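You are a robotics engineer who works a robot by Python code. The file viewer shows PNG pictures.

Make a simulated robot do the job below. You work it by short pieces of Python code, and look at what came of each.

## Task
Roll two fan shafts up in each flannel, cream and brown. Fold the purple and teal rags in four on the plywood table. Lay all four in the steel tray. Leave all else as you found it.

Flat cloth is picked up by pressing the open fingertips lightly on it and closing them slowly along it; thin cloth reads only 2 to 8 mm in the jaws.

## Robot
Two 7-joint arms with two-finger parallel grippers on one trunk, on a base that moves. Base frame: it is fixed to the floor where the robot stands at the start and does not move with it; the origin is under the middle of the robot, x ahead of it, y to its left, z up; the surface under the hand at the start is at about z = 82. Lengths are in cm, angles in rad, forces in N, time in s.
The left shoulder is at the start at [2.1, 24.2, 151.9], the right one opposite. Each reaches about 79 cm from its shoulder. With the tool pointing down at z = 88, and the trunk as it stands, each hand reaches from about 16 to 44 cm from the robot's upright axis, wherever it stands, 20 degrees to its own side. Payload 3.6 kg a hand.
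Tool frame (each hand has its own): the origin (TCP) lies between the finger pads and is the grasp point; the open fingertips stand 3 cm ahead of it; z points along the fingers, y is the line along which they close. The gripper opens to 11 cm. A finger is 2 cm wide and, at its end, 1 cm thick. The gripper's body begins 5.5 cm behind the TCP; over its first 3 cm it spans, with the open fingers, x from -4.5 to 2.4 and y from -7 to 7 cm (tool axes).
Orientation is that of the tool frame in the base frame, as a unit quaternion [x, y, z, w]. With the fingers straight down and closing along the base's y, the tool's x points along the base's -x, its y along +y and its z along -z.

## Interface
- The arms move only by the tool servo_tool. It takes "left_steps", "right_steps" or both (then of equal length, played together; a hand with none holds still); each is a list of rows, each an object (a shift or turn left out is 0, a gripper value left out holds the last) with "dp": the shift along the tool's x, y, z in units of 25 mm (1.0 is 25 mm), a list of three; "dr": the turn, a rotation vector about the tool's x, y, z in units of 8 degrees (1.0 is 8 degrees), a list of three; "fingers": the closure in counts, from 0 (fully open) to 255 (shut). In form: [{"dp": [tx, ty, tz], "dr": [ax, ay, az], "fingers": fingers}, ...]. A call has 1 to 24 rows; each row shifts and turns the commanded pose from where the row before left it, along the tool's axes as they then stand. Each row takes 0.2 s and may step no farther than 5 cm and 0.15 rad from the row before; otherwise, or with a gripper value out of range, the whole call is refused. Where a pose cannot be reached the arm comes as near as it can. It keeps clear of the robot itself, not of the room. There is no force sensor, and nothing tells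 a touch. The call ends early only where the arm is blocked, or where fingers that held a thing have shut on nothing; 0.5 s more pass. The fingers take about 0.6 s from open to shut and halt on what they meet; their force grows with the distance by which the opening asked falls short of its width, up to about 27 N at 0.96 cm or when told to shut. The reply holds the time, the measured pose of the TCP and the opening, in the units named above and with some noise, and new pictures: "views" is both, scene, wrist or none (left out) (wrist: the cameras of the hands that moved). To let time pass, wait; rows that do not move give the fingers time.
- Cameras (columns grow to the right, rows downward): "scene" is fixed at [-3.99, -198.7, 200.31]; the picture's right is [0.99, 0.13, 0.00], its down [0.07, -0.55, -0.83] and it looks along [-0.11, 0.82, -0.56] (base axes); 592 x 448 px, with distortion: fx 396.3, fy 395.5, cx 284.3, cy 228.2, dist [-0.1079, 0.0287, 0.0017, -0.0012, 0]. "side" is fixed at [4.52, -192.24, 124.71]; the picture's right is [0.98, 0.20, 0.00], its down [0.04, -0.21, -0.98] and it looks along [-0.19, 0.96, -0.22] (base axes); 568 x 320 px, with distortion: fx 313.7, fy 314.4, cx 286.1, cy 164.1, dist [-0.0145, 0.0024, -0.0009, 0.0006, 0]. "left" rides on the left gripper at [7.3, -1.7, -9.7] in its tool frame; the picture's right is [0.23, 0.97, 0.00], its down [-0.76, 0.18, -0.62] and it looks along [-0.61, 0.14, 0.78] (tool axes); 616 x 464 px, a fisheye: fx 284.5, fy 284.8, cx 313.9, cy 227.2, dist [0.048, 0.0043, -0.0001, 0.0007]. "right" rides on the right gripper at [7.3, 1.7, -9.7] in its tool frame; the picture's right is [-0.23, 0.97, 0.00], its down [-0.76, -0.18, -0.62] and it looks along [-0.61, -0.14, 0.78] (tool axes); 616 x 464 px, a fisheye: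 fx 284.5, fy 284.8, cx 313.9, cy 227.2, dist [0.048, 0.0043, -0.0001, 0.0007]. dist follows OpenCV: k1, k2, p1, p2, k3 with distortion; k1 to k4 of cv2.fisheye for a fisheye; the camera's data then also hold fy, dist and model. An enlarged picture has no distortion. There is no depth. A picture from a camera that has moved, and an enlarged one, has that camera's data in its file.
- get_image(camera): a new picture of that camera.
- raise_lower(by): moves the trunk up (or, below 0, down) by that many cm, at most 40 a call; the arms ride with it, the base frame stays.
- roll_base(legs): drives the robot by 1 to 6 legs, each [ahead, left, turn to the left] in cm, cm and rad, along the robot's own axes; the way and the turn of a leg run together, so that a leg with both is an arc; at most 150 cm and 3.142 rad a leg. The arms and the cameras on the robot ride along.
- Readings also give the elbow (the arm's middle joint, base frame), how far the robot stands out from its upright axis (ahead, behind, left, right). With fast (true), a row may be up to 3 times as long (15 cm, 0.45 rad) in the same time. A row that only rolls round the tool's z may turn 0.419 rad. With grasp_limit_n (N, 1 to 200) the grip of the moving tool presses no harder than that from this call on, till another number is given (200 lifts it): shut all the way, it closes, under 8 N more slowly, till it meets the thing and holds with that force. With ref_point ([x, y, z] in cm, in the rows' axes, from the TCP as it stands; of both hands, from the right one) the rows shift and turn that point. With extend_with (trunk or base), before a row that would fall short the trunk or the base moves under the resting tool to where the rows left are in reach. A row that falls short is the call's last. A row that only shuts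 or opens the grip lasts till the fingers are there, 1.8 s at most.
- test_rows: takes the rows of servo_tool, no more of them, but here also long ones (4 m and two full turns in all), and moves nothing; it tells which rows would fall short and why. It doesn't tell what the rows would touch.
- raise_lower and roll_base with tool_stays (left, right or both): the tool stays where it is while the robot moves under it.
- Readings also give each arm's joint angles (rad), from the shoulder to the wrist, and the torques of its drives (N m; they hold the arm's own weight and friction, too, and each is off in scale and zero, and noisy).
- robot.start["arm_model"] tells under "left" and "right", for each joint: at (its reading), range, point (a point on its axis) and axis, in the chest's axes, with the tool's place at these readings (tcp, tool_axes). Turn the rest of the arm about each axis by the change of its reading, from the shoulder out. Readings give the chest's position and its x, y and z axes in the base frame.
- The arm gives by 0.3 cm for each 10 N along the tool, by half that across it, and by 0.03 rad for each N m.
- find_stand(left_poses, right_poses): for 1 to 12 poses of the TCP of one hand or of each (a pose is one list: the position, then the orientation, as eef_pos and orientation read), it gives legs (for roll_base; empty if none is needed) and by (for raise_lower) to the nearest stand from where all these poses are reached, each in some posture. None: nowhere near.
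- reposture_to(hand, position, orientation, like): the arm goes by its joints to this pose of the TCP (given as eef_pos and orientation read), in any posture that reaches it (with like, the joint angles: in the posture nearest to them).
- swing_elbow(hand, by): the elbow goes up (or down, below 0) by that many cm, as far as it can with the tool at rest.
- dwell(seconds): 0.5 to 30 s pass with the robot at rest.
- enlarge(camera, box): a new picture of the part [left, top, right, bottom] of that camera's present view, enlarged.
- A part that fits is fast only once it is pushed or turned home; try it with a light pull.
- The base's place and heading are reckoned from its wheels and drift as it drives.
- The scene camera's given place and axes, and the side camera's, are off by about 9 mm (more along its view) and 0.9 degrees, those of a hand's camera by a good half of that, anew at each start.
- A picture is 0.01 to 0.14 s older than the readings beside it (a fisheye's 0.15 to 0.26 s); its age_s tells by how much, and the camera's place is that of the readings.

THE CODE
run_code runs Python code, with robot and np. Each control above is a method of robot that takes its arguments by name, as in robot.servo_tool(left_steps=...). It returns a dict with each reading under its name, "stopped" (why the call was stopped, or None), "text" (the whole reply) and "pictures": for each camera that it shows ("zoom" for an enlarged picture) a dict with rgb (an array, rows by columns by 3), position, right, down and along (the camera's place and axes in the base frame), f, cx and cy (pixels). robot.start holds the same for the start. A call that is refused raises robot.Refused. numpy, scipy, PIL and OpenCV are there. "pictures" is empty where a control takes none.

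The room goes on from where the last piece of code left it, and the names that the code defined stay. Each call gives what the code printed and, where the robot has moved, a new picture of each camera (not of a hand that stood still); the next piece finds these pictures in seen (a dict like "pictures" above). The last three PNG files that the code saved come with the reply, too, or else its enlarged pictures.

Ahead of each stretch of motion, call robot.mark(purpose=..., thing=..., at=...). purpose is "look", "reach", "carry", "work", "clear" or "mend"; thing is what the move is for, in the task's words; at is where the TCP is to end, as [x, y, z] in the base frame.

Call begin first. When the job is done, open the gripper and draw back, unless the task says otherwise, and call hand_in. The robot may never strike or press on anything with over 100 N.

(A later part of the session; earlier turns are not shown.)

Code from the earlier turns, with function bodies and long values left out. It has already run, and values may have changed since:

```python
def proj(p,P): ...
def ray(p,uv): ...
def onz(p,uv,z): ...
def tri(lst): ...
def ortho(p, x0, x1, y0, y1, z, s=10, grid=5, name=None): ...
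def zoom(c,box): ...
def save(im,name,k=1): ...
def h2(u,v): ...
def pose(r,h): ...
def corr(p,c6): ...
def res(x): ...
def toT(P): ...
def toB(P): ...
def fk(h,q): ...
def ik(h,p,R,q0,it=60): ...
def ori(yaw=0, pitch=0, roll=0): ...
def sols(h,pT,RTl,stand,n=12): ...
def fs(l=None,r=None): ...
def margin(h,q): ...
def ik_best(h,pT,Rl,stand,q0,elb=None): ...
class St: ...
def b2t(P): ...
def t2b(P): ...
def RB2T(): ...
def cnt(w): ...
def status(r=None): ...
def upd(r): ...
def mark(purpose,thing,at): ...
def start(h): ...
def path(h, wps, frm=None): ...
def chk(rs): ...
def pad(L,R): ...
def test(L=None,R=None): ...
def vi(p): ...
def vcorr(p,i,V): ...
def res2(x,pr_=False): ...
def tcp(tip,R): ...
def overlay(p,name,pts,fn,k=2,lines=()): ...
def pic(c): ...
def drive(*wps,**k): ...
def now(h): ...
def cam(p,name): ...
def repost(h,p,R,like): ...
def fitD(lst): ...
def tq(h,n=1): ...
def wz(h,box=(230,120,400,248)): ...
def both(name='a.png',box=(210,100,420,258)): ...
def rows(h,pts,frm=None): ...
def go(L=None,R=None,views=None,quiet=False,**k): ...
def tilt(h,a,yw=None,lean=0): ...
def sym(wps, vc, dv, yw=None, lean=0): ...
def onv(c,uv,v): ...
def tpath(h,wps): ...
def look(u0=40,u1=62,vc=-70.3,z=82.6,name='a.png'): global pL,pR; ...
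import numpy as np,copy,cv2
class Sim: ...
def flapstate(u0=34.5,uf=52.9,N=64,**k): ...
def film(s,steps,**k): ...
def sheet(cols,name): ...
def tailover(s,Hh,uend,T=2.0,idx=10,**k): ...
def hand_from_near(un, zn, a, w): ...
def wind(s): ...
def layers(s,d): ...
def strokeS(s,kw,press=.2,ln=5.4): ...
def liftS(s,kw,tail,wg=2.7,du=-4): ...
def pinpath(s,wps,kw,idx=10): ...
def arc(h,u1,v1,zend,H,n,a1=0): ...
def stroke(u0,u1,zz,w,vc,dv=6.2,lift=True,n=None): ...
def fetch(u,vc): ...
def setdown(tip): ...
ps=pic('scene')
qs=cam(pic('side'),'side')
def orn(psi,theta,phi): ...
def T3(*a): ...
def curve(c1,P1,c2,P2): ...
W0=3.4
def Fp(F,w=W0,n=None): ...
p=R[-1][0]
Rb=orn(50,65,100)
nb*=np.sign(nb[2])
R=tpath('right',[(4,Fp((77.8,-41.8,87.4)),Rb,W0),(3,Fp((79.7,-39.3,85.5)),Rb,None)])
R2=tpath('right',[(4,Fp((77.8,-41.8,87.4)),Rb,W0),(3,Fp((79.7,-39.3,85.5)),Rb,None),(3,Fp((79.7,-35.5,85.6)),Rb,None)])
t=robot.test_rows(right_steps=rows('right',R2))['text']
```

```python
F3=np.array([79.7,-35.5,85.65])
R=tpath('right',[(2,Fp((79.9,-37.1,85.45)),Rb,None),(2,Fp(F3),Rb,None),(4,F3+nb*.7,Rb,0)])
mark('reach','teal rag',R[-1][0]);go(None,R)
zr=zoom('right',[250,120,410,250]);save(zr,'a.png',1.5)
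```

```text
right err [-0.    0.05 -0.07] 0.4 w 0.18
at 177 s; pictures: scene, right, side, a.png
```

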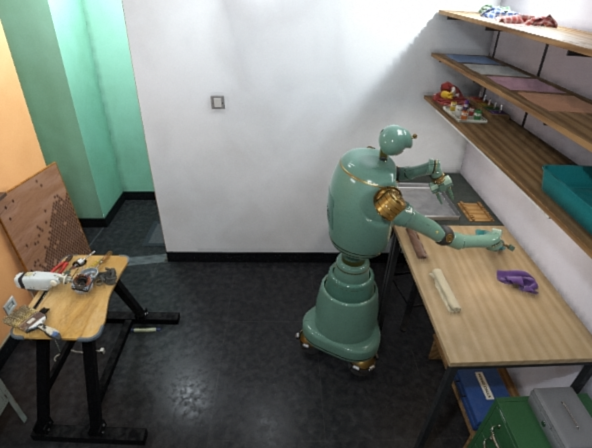

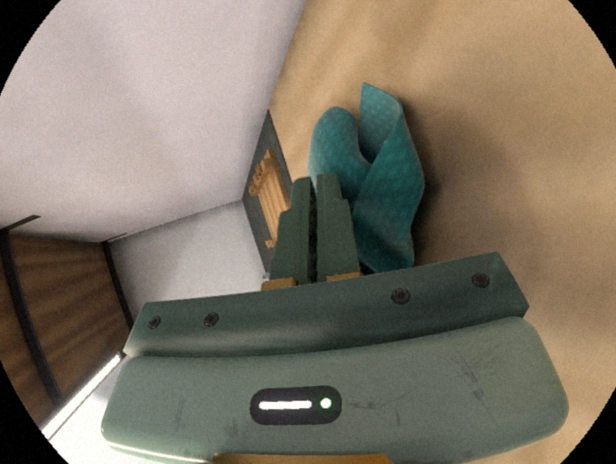

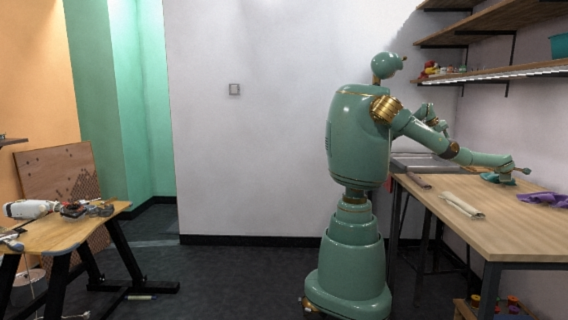

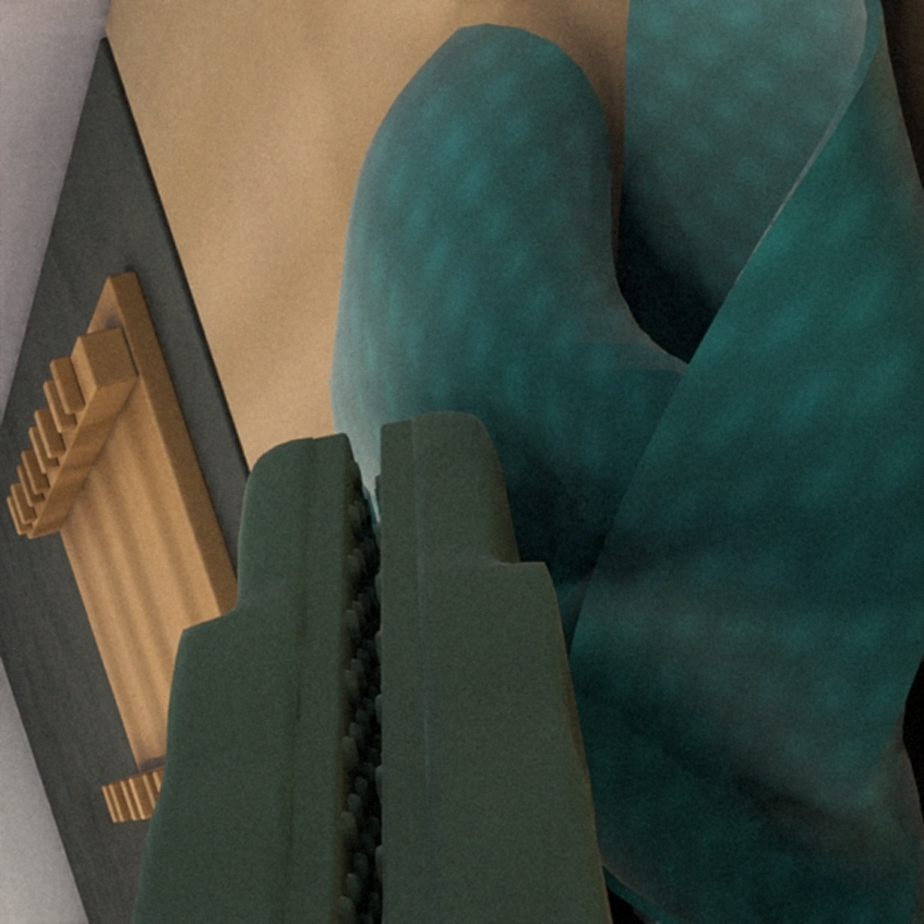

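```python
Rh=orn(10,52,90)
R=tpath('right',[(3,(77.5,-36.2,92),orn(44,62,98),None),(6,(68,-38.5,107),orn(25,56,93),None),(6,(56,-41,118),Rh,None)])
t=robot.test_rows(right_steps=rows('right',R))['text'];print(t,chk(rows('right',R)))
if 'every row' in t:
    mark('work','teal rag',R[-1][0]);go(None,R);status()
    c=proj(qs,np.array([[56,-41,101]]))[0];zts=zoom('side',[c[0]-50,c[1]-48,c[0]+50,c[1]+48]);save(zts,'a.png',1.5)
    c=proj(cam(ps,'scene'),np.array([[56,-41,101]]))[0];zt=zoom('scene',[c[0]-50,c[1]-48,c[0]+50,c[1]+48]);save(zt,'b.png',1.5)
    pL=pic('left');save(pL,'c.png',1.5)
```

```text
every row is in reach (np.float64(3.26), np.float64(0.066))
right err [ 13.51   1.97 -13.09] 20.0 w 0.0
STOPPED stopped in row 9 (right hand): the held thing left the tool; the commanded pose is now the measured one []
left [ 54.58 -16.67 100.51] z [ 0.49 -0.09 -0.86] y [ 0.86 -0.06  0.5 ] w 5.03 q [ 0.95  0.62 -0.71  2.18  1.59 -2.3   0.17] tq [11.23  1.83  5.25  1.6  -0.5  -0.14  0.06] elb [ 33.   7. 102.]
right [ 67.19 -39.44 106.76] z [ 0.74  0.38 -0.55] y [-0.46 -0.3  -0.84] w 0.0 q [ 0.94  0.15 -0.52  1.79  0.91 -1.67 -0.89] tq [15.39 -0.29  3.56  4.89 -0.14  0.5  -0.05] elb [ 36. -61.  99.]
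base [  5.21 -33.7 ] -0.003 chest [ 10.57 -33.69 119.13] [ 0.98  0.13 -0.14] stopped stopped in row 9 (right hand): the held thing left the tool; the commanded pose is now the measured one t 178.8
at 179 s; pictures: scene, right, side, a.png, b.png, c.png
```

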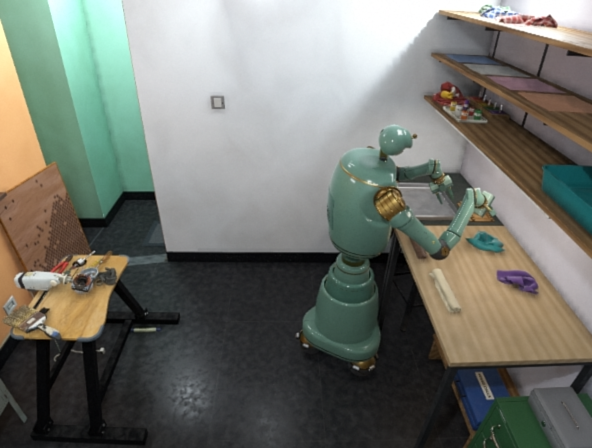

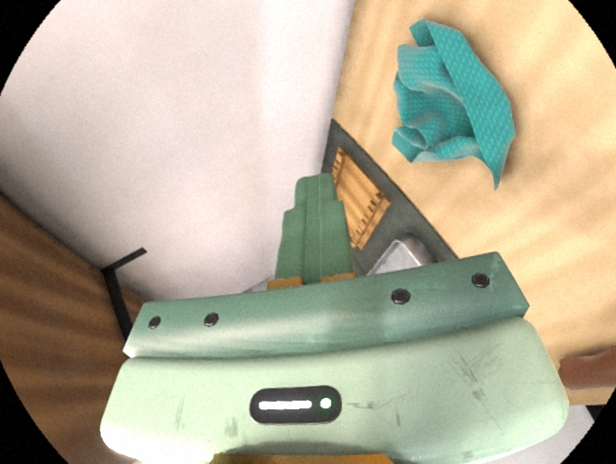

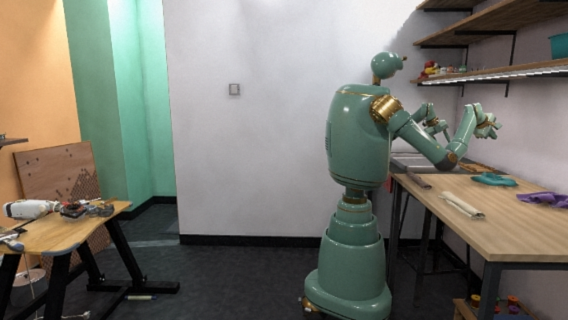

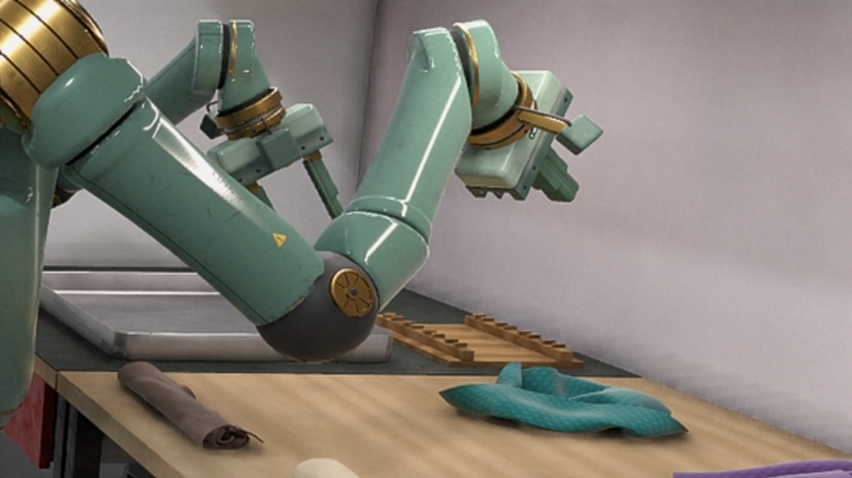

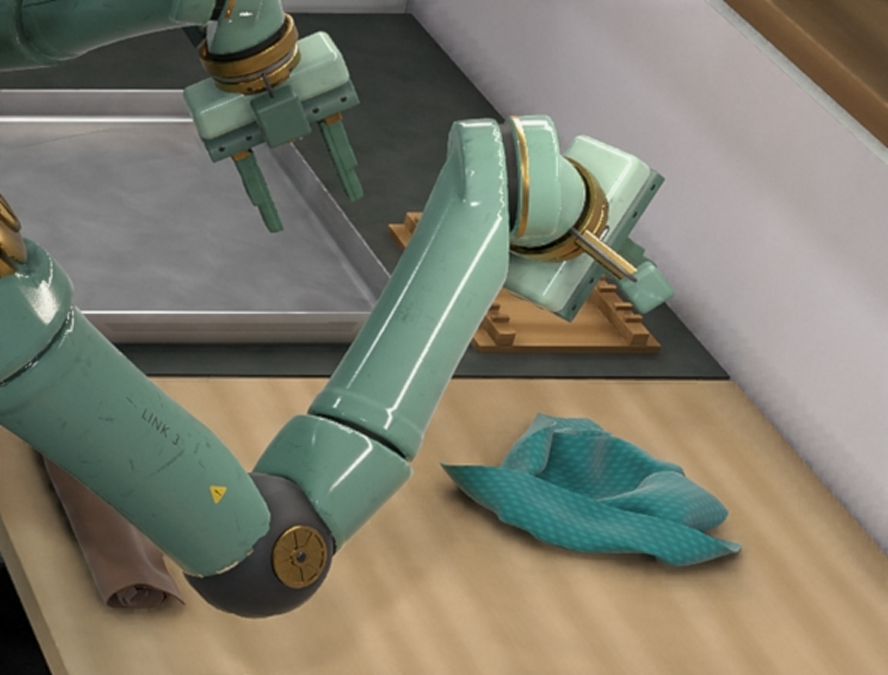

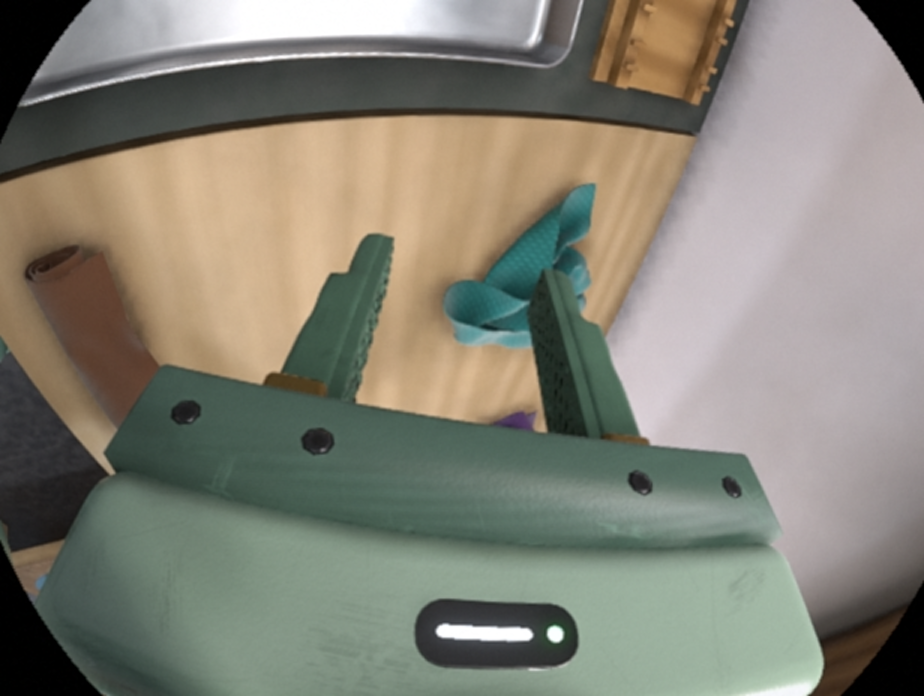

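```python
zr=zoom('right',[365,10,545,200]);save(zr,'a.png',2)
c=proj(cam(ps,'scene'),np.array([[74,-33,84]]))[0];zt=zoom('scene',[c[0]-24,c[1]-16,c[0]+24,c[1]+18]);save(zt,'b.png',2)
c=proj(qs,np.array([[73,-35,84]]))[0];zts=zoom('side',[c[0]-26,c[1]-13,c[0]+26,c[1]+14]);save(zts,'c.png',2)
zl=zoom('left',[285,115,410,240])
Zr=cam(zr,'right');Zl=cam(zl,'left');A=cam(zt,'scene');B=cam(zts,'side')
```

```text
at 179 s; pictures: a.png, b.png, c.png
```

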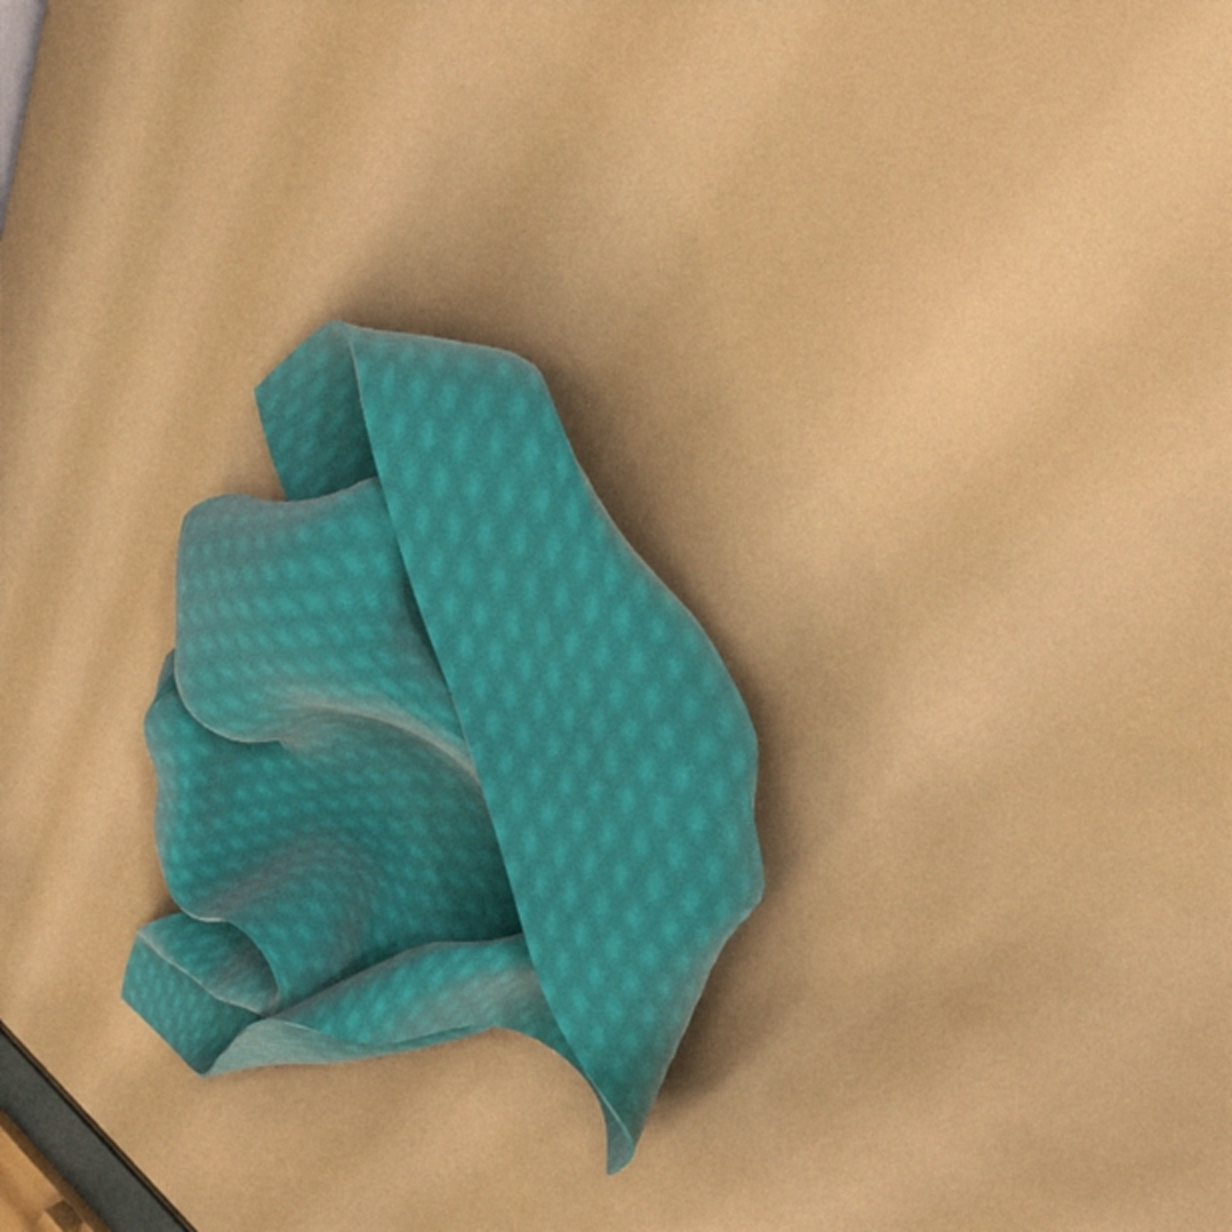

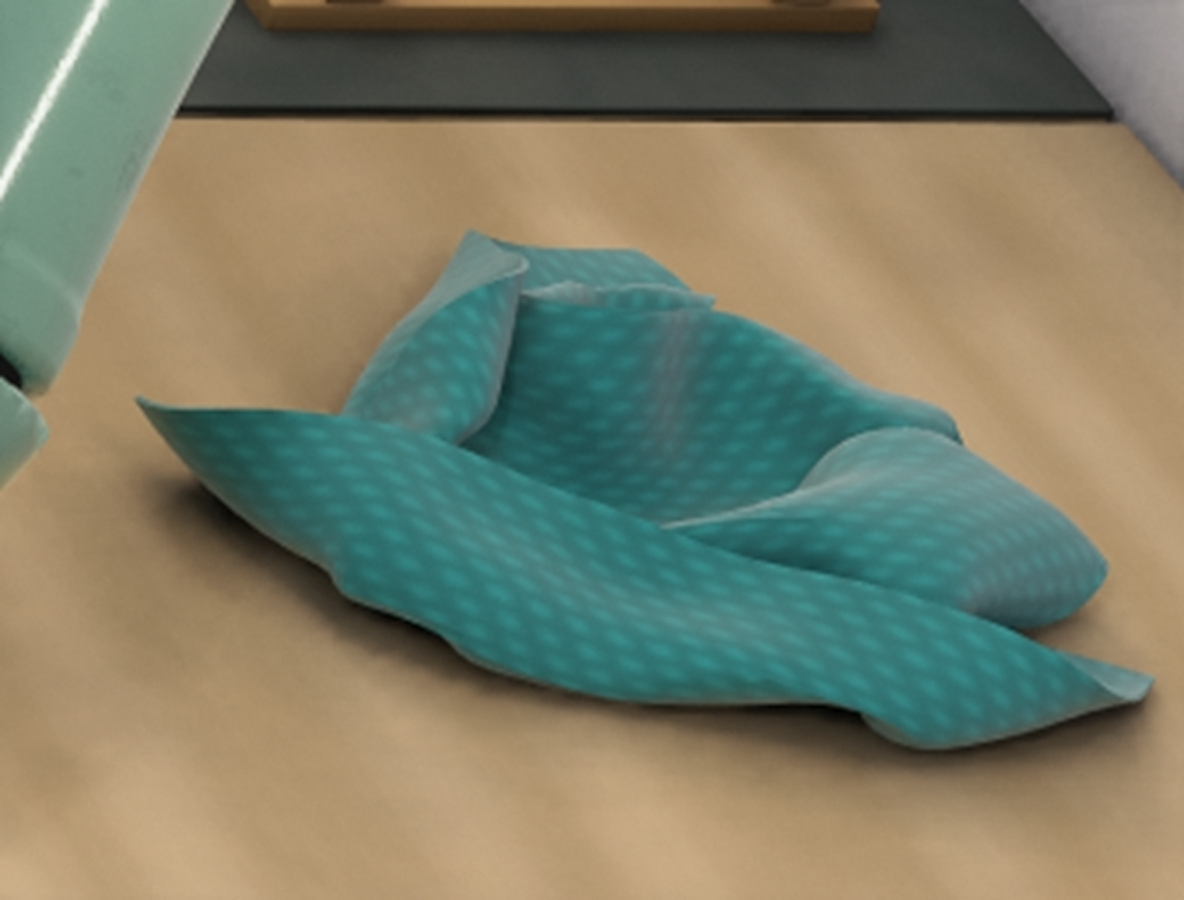

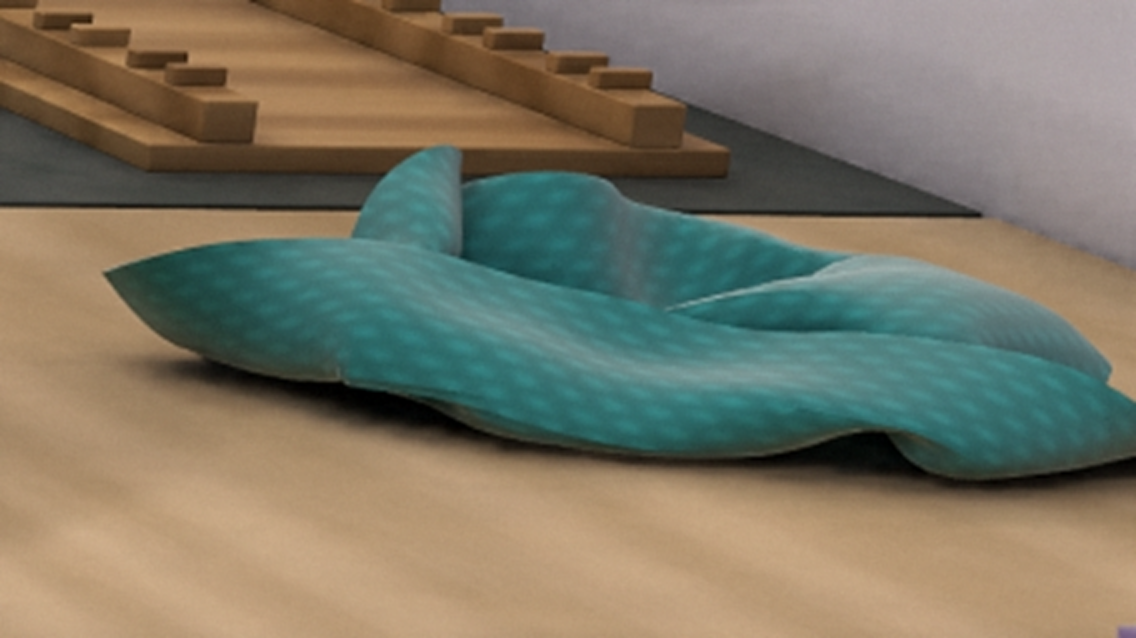

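```python
print('b',T3((Zr,(609,1173)),(A,(136,398)),(B,(104,273))))
print('a',T3((Zr,(255,391)),(A,(1155,678))))
print('c',T3((Zr,(122,995)),(A,(638,250))))
print('edge ba')
curve(Zr,[(608,1130),(595,1090),(560,1020),(525,935),(480,790),(420,600),(378,475),(350,340)],A,[(136,398),(165,407),(260,409),(345,415),(420,432),(530,478),(665,528),(800,568),(920,600),(1030,636),(1140,698)])
save(zl,'a.png',2)
```

```text
b (array([ 64.17, -31.06,  83.8 ]), [0.04, 0.01, 0.03])
a (array([ 83.98, -39.07,  81.87]), [0.05, 0.05])
c (array([ 79.7 , -22.64,  82.17]), [0.0, 0.0])
edge ba
(608, 1130) [ 64.92 -32.36  84.46] [0.0, 0.0]
(595, 1090) [ 65.7  -33.26  85.05] [0.02, 0.02]
(560, 1020) [ 67.26 -34.36  85.62] [0.0, 0.0]
(525, 935) [ 69.12 -35.19  85.44] [0.01, 0.01]
(480, 790) [ 72.17 -36.61  84.78] [0.02, 0.02]
(420, 600) [ 75.88 -38.74  84.53] [0.02, 0.02]
(378, 475) [ 78.13 -40.14  84.57] [0.02, 0.02]
(350, 340) [ 80.43 -41.59  84.16] [0.0, 0.0]
at 179 s; pictures: a.png
```

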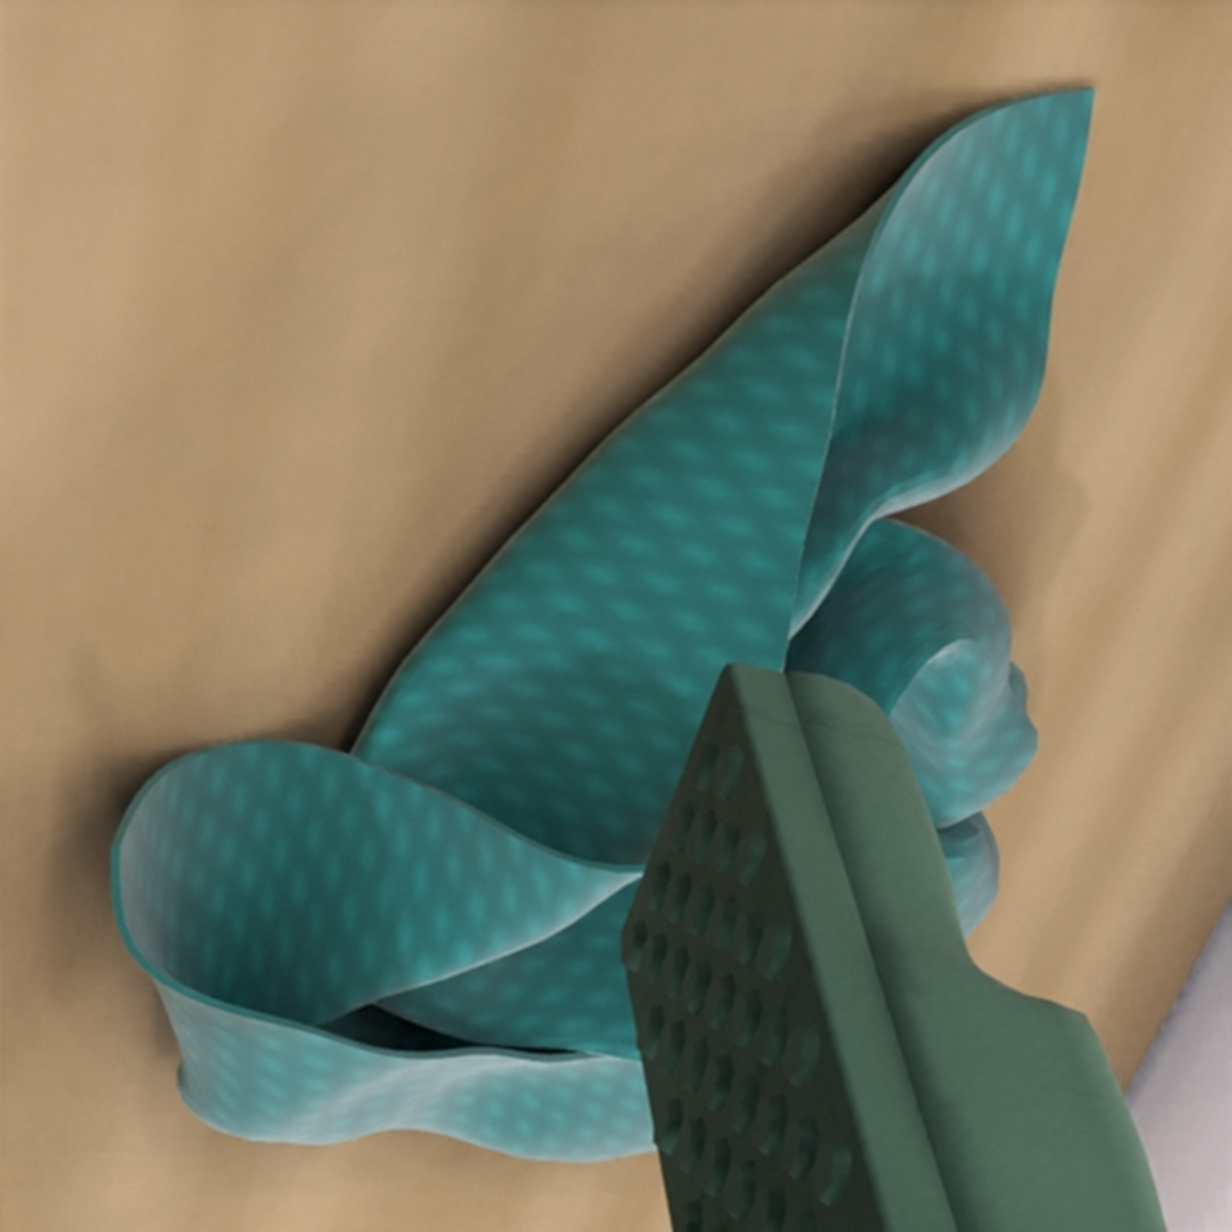

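```python
z2=zoom('right',[455,130,525,200]);Z2=cam(z2,'right');save(z2,'a.png',2)
z3=zoom('left',[290,175,365,250]);Z3=cam(z3,'left');save(z3,'b.png',2)
P=np.array([[64.17,-31.06,83.8],[64.92,-32.36,84.46],[65.7,-33.26,85.05],[67.26,-34.36,85.62],[69.12,-35.19,85.44]])
print(proj(Zl,P)*2+.5,proj(Z3,P)*2+.5,proj(Z2,P)*2+.5,Zl['position'],Zr['position'])
save(np.hstack([ortho(Zr,60,88,-45,-19,84,s=22,grid=2),ortho(Zl,60,88,-45,-19,84,s=22,grid=2)]),'c.png')
```

```text
[[ 112.21  868.28]
 [ 169.02  958.08]
 [ 227.01 1019.96]
 [ 325.74 1076.85]
 [ 414.15 1081.07]] [[ 95.46 430.17]
 [195.83 588.82]
 [298.27 698.13]
 [472.7  798.64]
 [628.89 806.09]] [[601.37 985.52]
 [598.38 857.38]
 [560.36 746.11]
 [460.59 542.64]
 [360.74 300.  ]] [ 49.34  -8.54 107.93] [ 62.63 -51.02 111.42]
at 179 s; pictures: a.png, b.png, c.png
```

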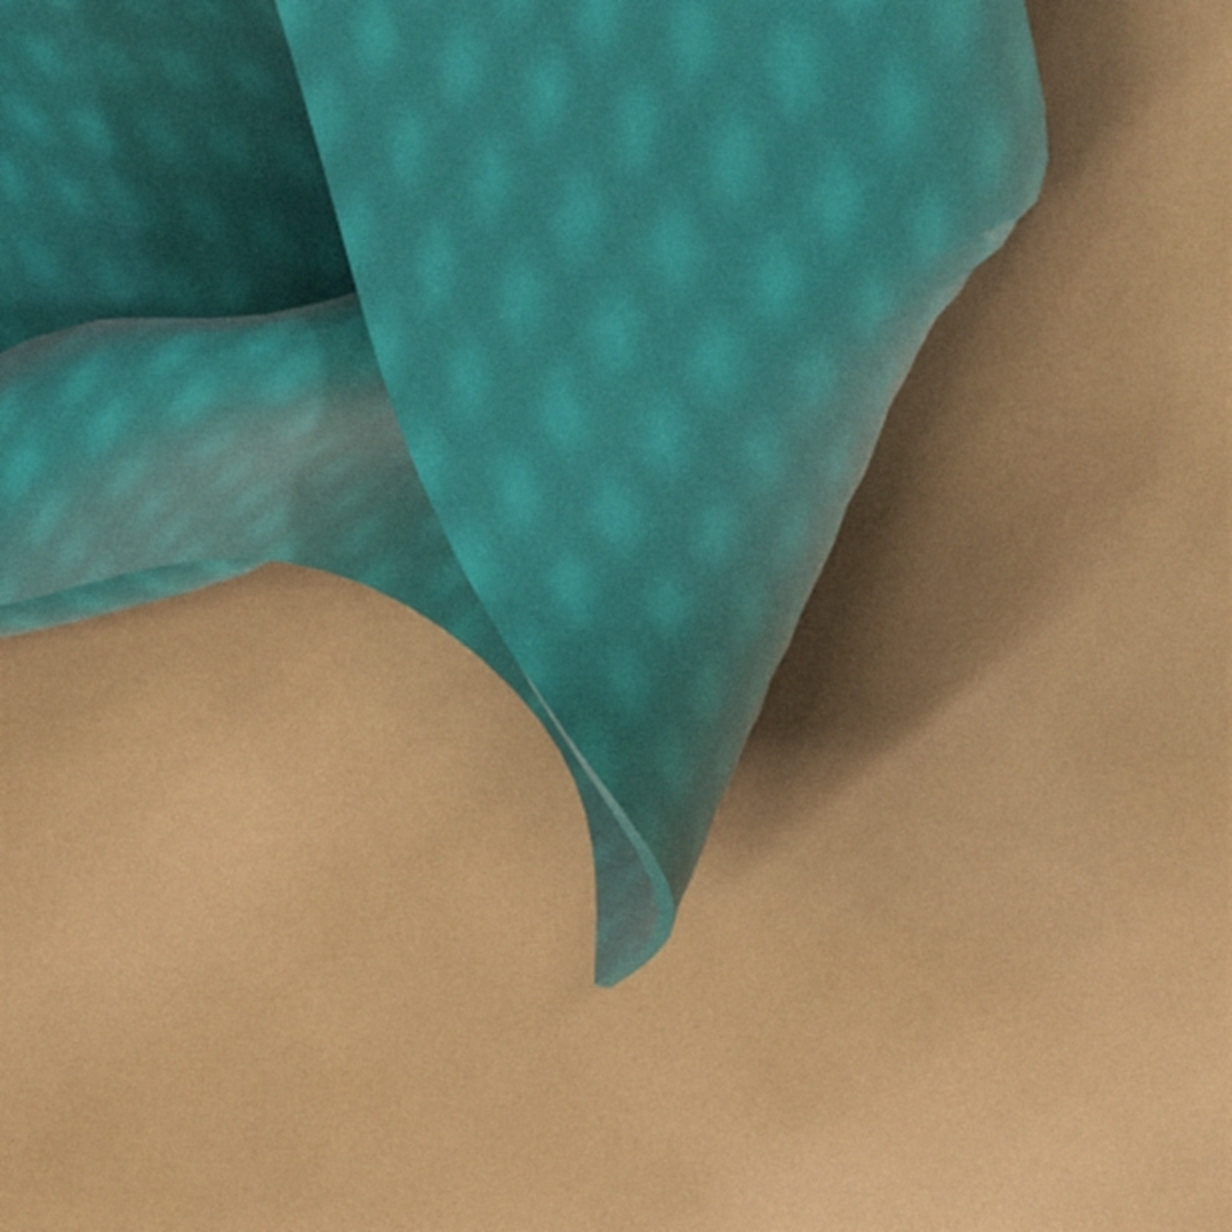

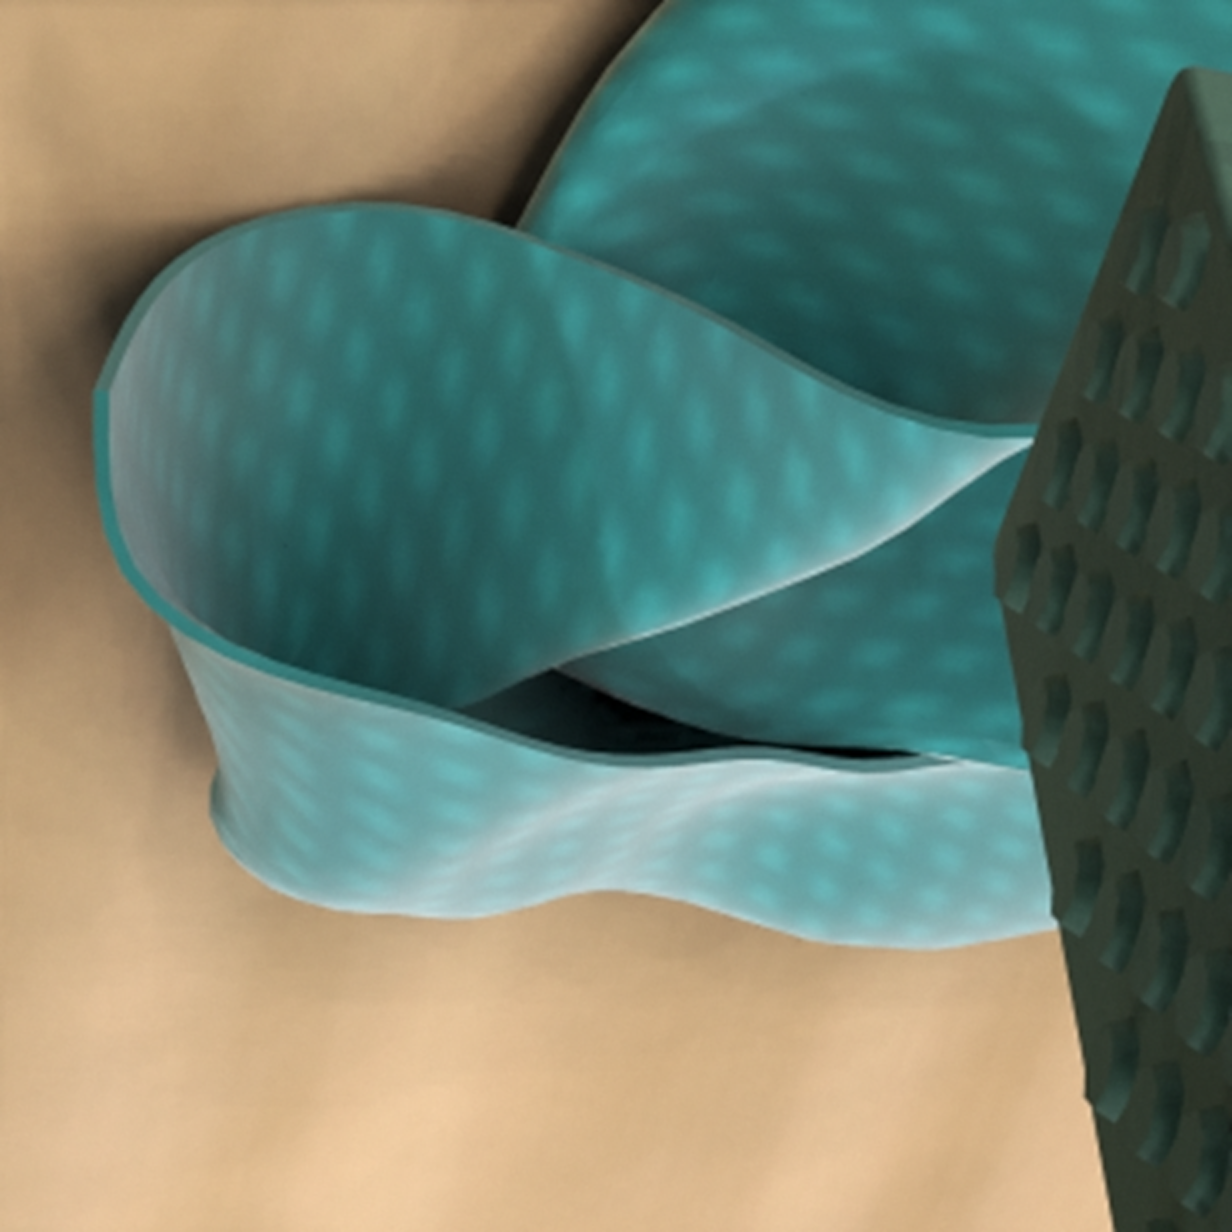

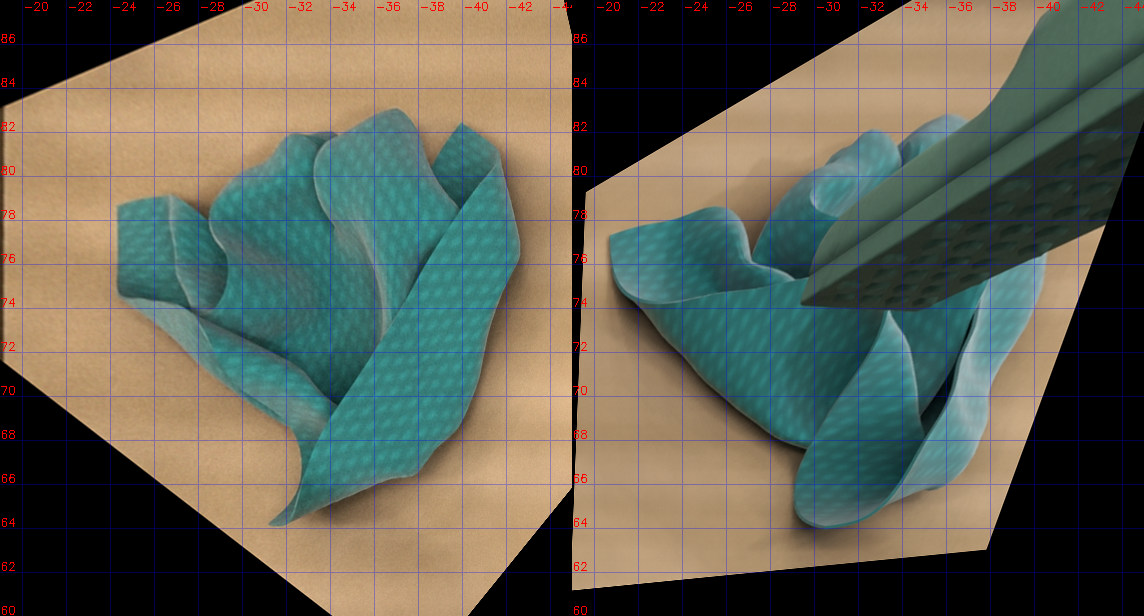

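```python
print(T3((Z2,(597,985)),(Z3,(98,392))))
print('c edge')
Ec=curve(Z3,[(140,300),(210,237),(300,208),(400,203),(520,232),(660,290),(800,368),(920,423)],Z2,[(597,985),(596,860),(582,790),(540,715),(470,645),(390,595),(280,562),(200,566),(0,610)])
print('a edge')
Ea=curve(Z3,[(100,480),(130,570),(200,635),(300,675),(420,705),(580,755)],Z2,[(605,985),(650,960),(668,915),(640,850),(580,765),(530,680),(450,550),(400,420),(355,280),(280,0)])
```

```text
(array([ 64.24, -30.87,  83.59]), [0.03, 0.03])
c edge
(140, 300) [ 65.24 -31.03  82.43] [0.0, 0.0]
(210, 237) [ 66.23 -31.09  81.77] [0.0, 0.0]
(300, 208) [ 67.17 -31.1   81.61] [0.0, 0.0]
(400, 203) [ 68.04 -31.1   81.78] [0.01, 0.01]
(520, 232) [ 68.87 -31.11  82.43] [0.0, 0.0]
(660, 290) [ 69.47 -30.94  83.67] [0.01, 0.01]
(800, 368) [ 69.93 -30.82  85.05] [0.05, 0.05]
(920, 423) [ 70.19 -31.01  85.72] [0.51, 0.51]
a edge
(100, 480) [ 64.12 -31.35  84.05] [0.0, 0.0]
(130, 570) [ 64.46 -32.28  84.17] [0.0, 0.0]
(200, 635) [ 64.95 -32.77  84.58] [0.01, 0.01]
(300, 675) [ 65.81 -33.21  84.85] [0.01, 0.01]
(420, 705) [ 66.94 -33.72  85.02] [0.01, 0.01]
(580, 755) [ 68.67 -34.69  85.16] [0.01, 0.01]
at 179 s; pictures: none, as the robot has not moved
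```

```python
Rl=tilt('left',8,40,22);zl_=Rl.apply([0,0,1]);print(zl_,Rl.apply([1,0,0]))
Tb=np.array([65.65,-33.1,82.55])
L=tpath('left',[(7,Tb-zl_*8.5,Rl,3.6),(2,Tb-zl_*4.2,Rl,None)])
L2=tpath('left',[(7,Tb-zl_*8.5,Rl,3.6),(2,Tb-zl_*4.2,Rl,None),(3,Tb,Rl,None)])
R=tpath('right',[(9,(67,-49,101),orn(25,42,85),4)])
test(L2,R)
```

```text
[ 0.34 -0.2  -0.92] [-0.56  0.74 -0.37]
left 12 (np.float64(3.39), np.float64(0.117)) right 12 (np.float64(1.24), np.float64(0.035)) every row is in reach
at 179 s; pictures: scene, side
```

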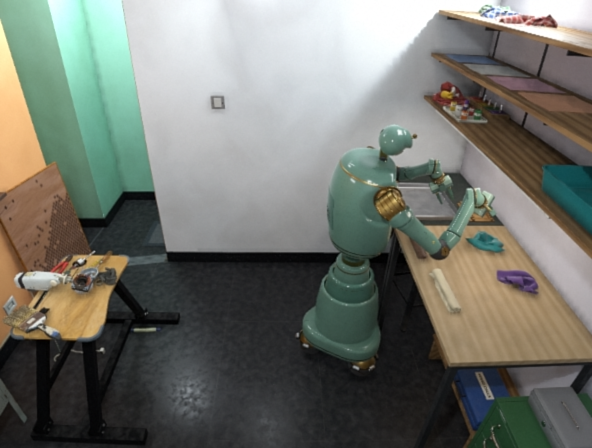

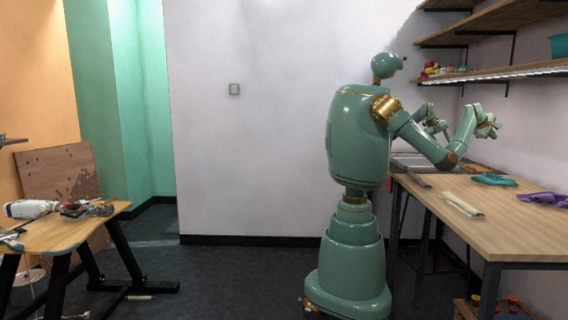

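```python
mark('mend','teal rag',L2[-1][0]);go(L,R)
z3=zoom('left',[235,95,395,255]);Z3=cam(z3,'left')
def pads(h,p,Rr,w):
    out=[]
    for s in(-1,1):
        c=[p+Rr.apply([x,s*(w/2+y),3]) for x,y in[(-1,0),(1,0),(1,1),(-1,1),(-1,0)]]
        out+=[(c[i],c[i+1]) for i in range(4)]
    return out
overlay(z3,'left',np.vstack([Ea,Ec]),'a.png',2,lines=pads('left',L2[-1][0],Rl,3.6))
c=proj(qs,np.array([[69,-33,86]]))[0];zts=zoom('side',[c[0]-26,c[1]-13,c[0]+26,c[1]+14]);overlay(zts,'side',np.vstack([Ea,Ec]),'b.png',2,lines=pads('left',L2[-1][0],Rl,3.6)+pads('left',L[-1][0],Rl,3.6));
```

```text
left err [-0.03 -0.07  0.04] 0.3 w 3.54
right err [-0.05  0.03  0.08] 0.4 w 4.0
at 182 s; pictures: scene, right, left, side, a.png, b.png
```

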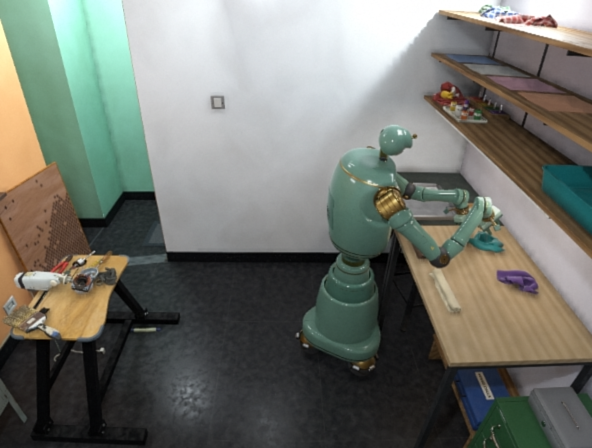

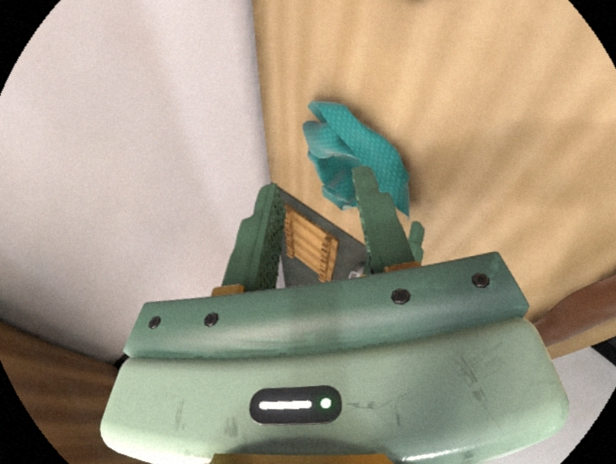

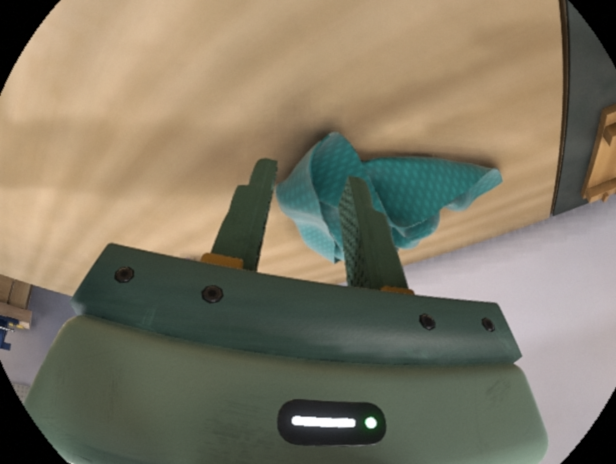

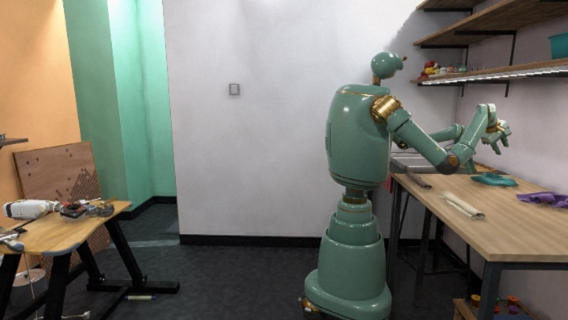

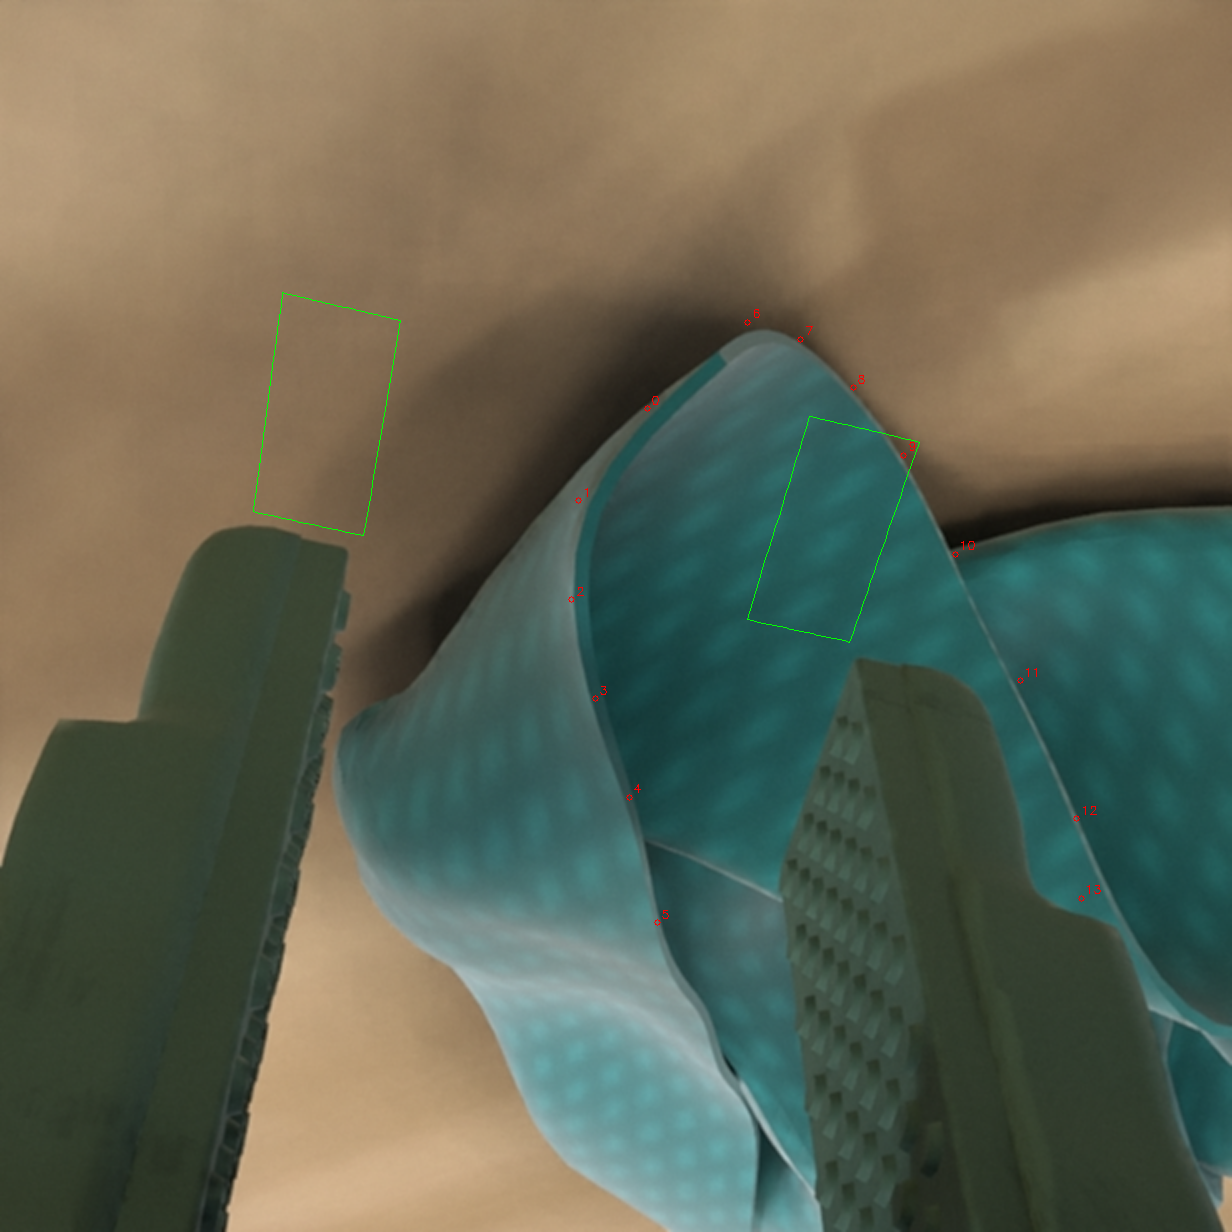

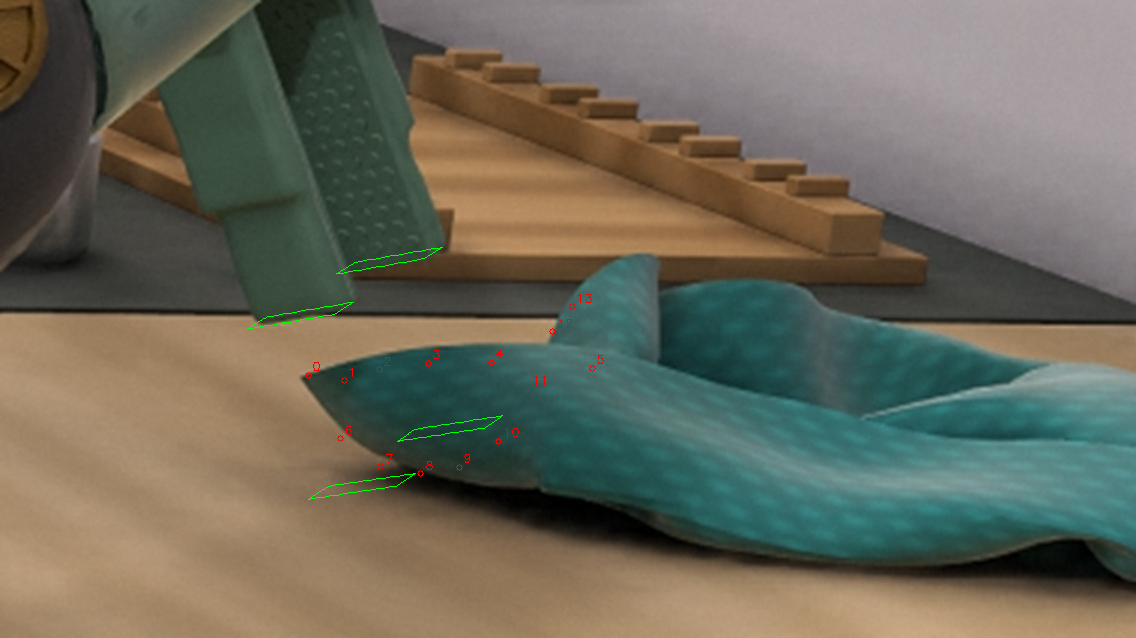

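```python
Tb=np.array([65.75,-33.2,82.6])
L=tpath('left',[(3,Tb,Rl,None),(4,Tb+[0.05,0.05,-.25],Rl,0)])
mark('mend','teal rag',L[-1][0]);go(L)
z3=zoom('left',[235,95,395,255]);save(z3,'a.png',1.3)
c=proj(qs,np.array([[69,-33,86]]))[0];zts=zoom('side',[c[0]-26,c[1]-13,c[0]+26,c[1]+14]);save(zts,'b.png',1.5)
```

```text
left err [-0.03 -0.04  0.07] 0.4 w 0.21
at 189 s; pictures: scene, left, side, a.png, b.png
```

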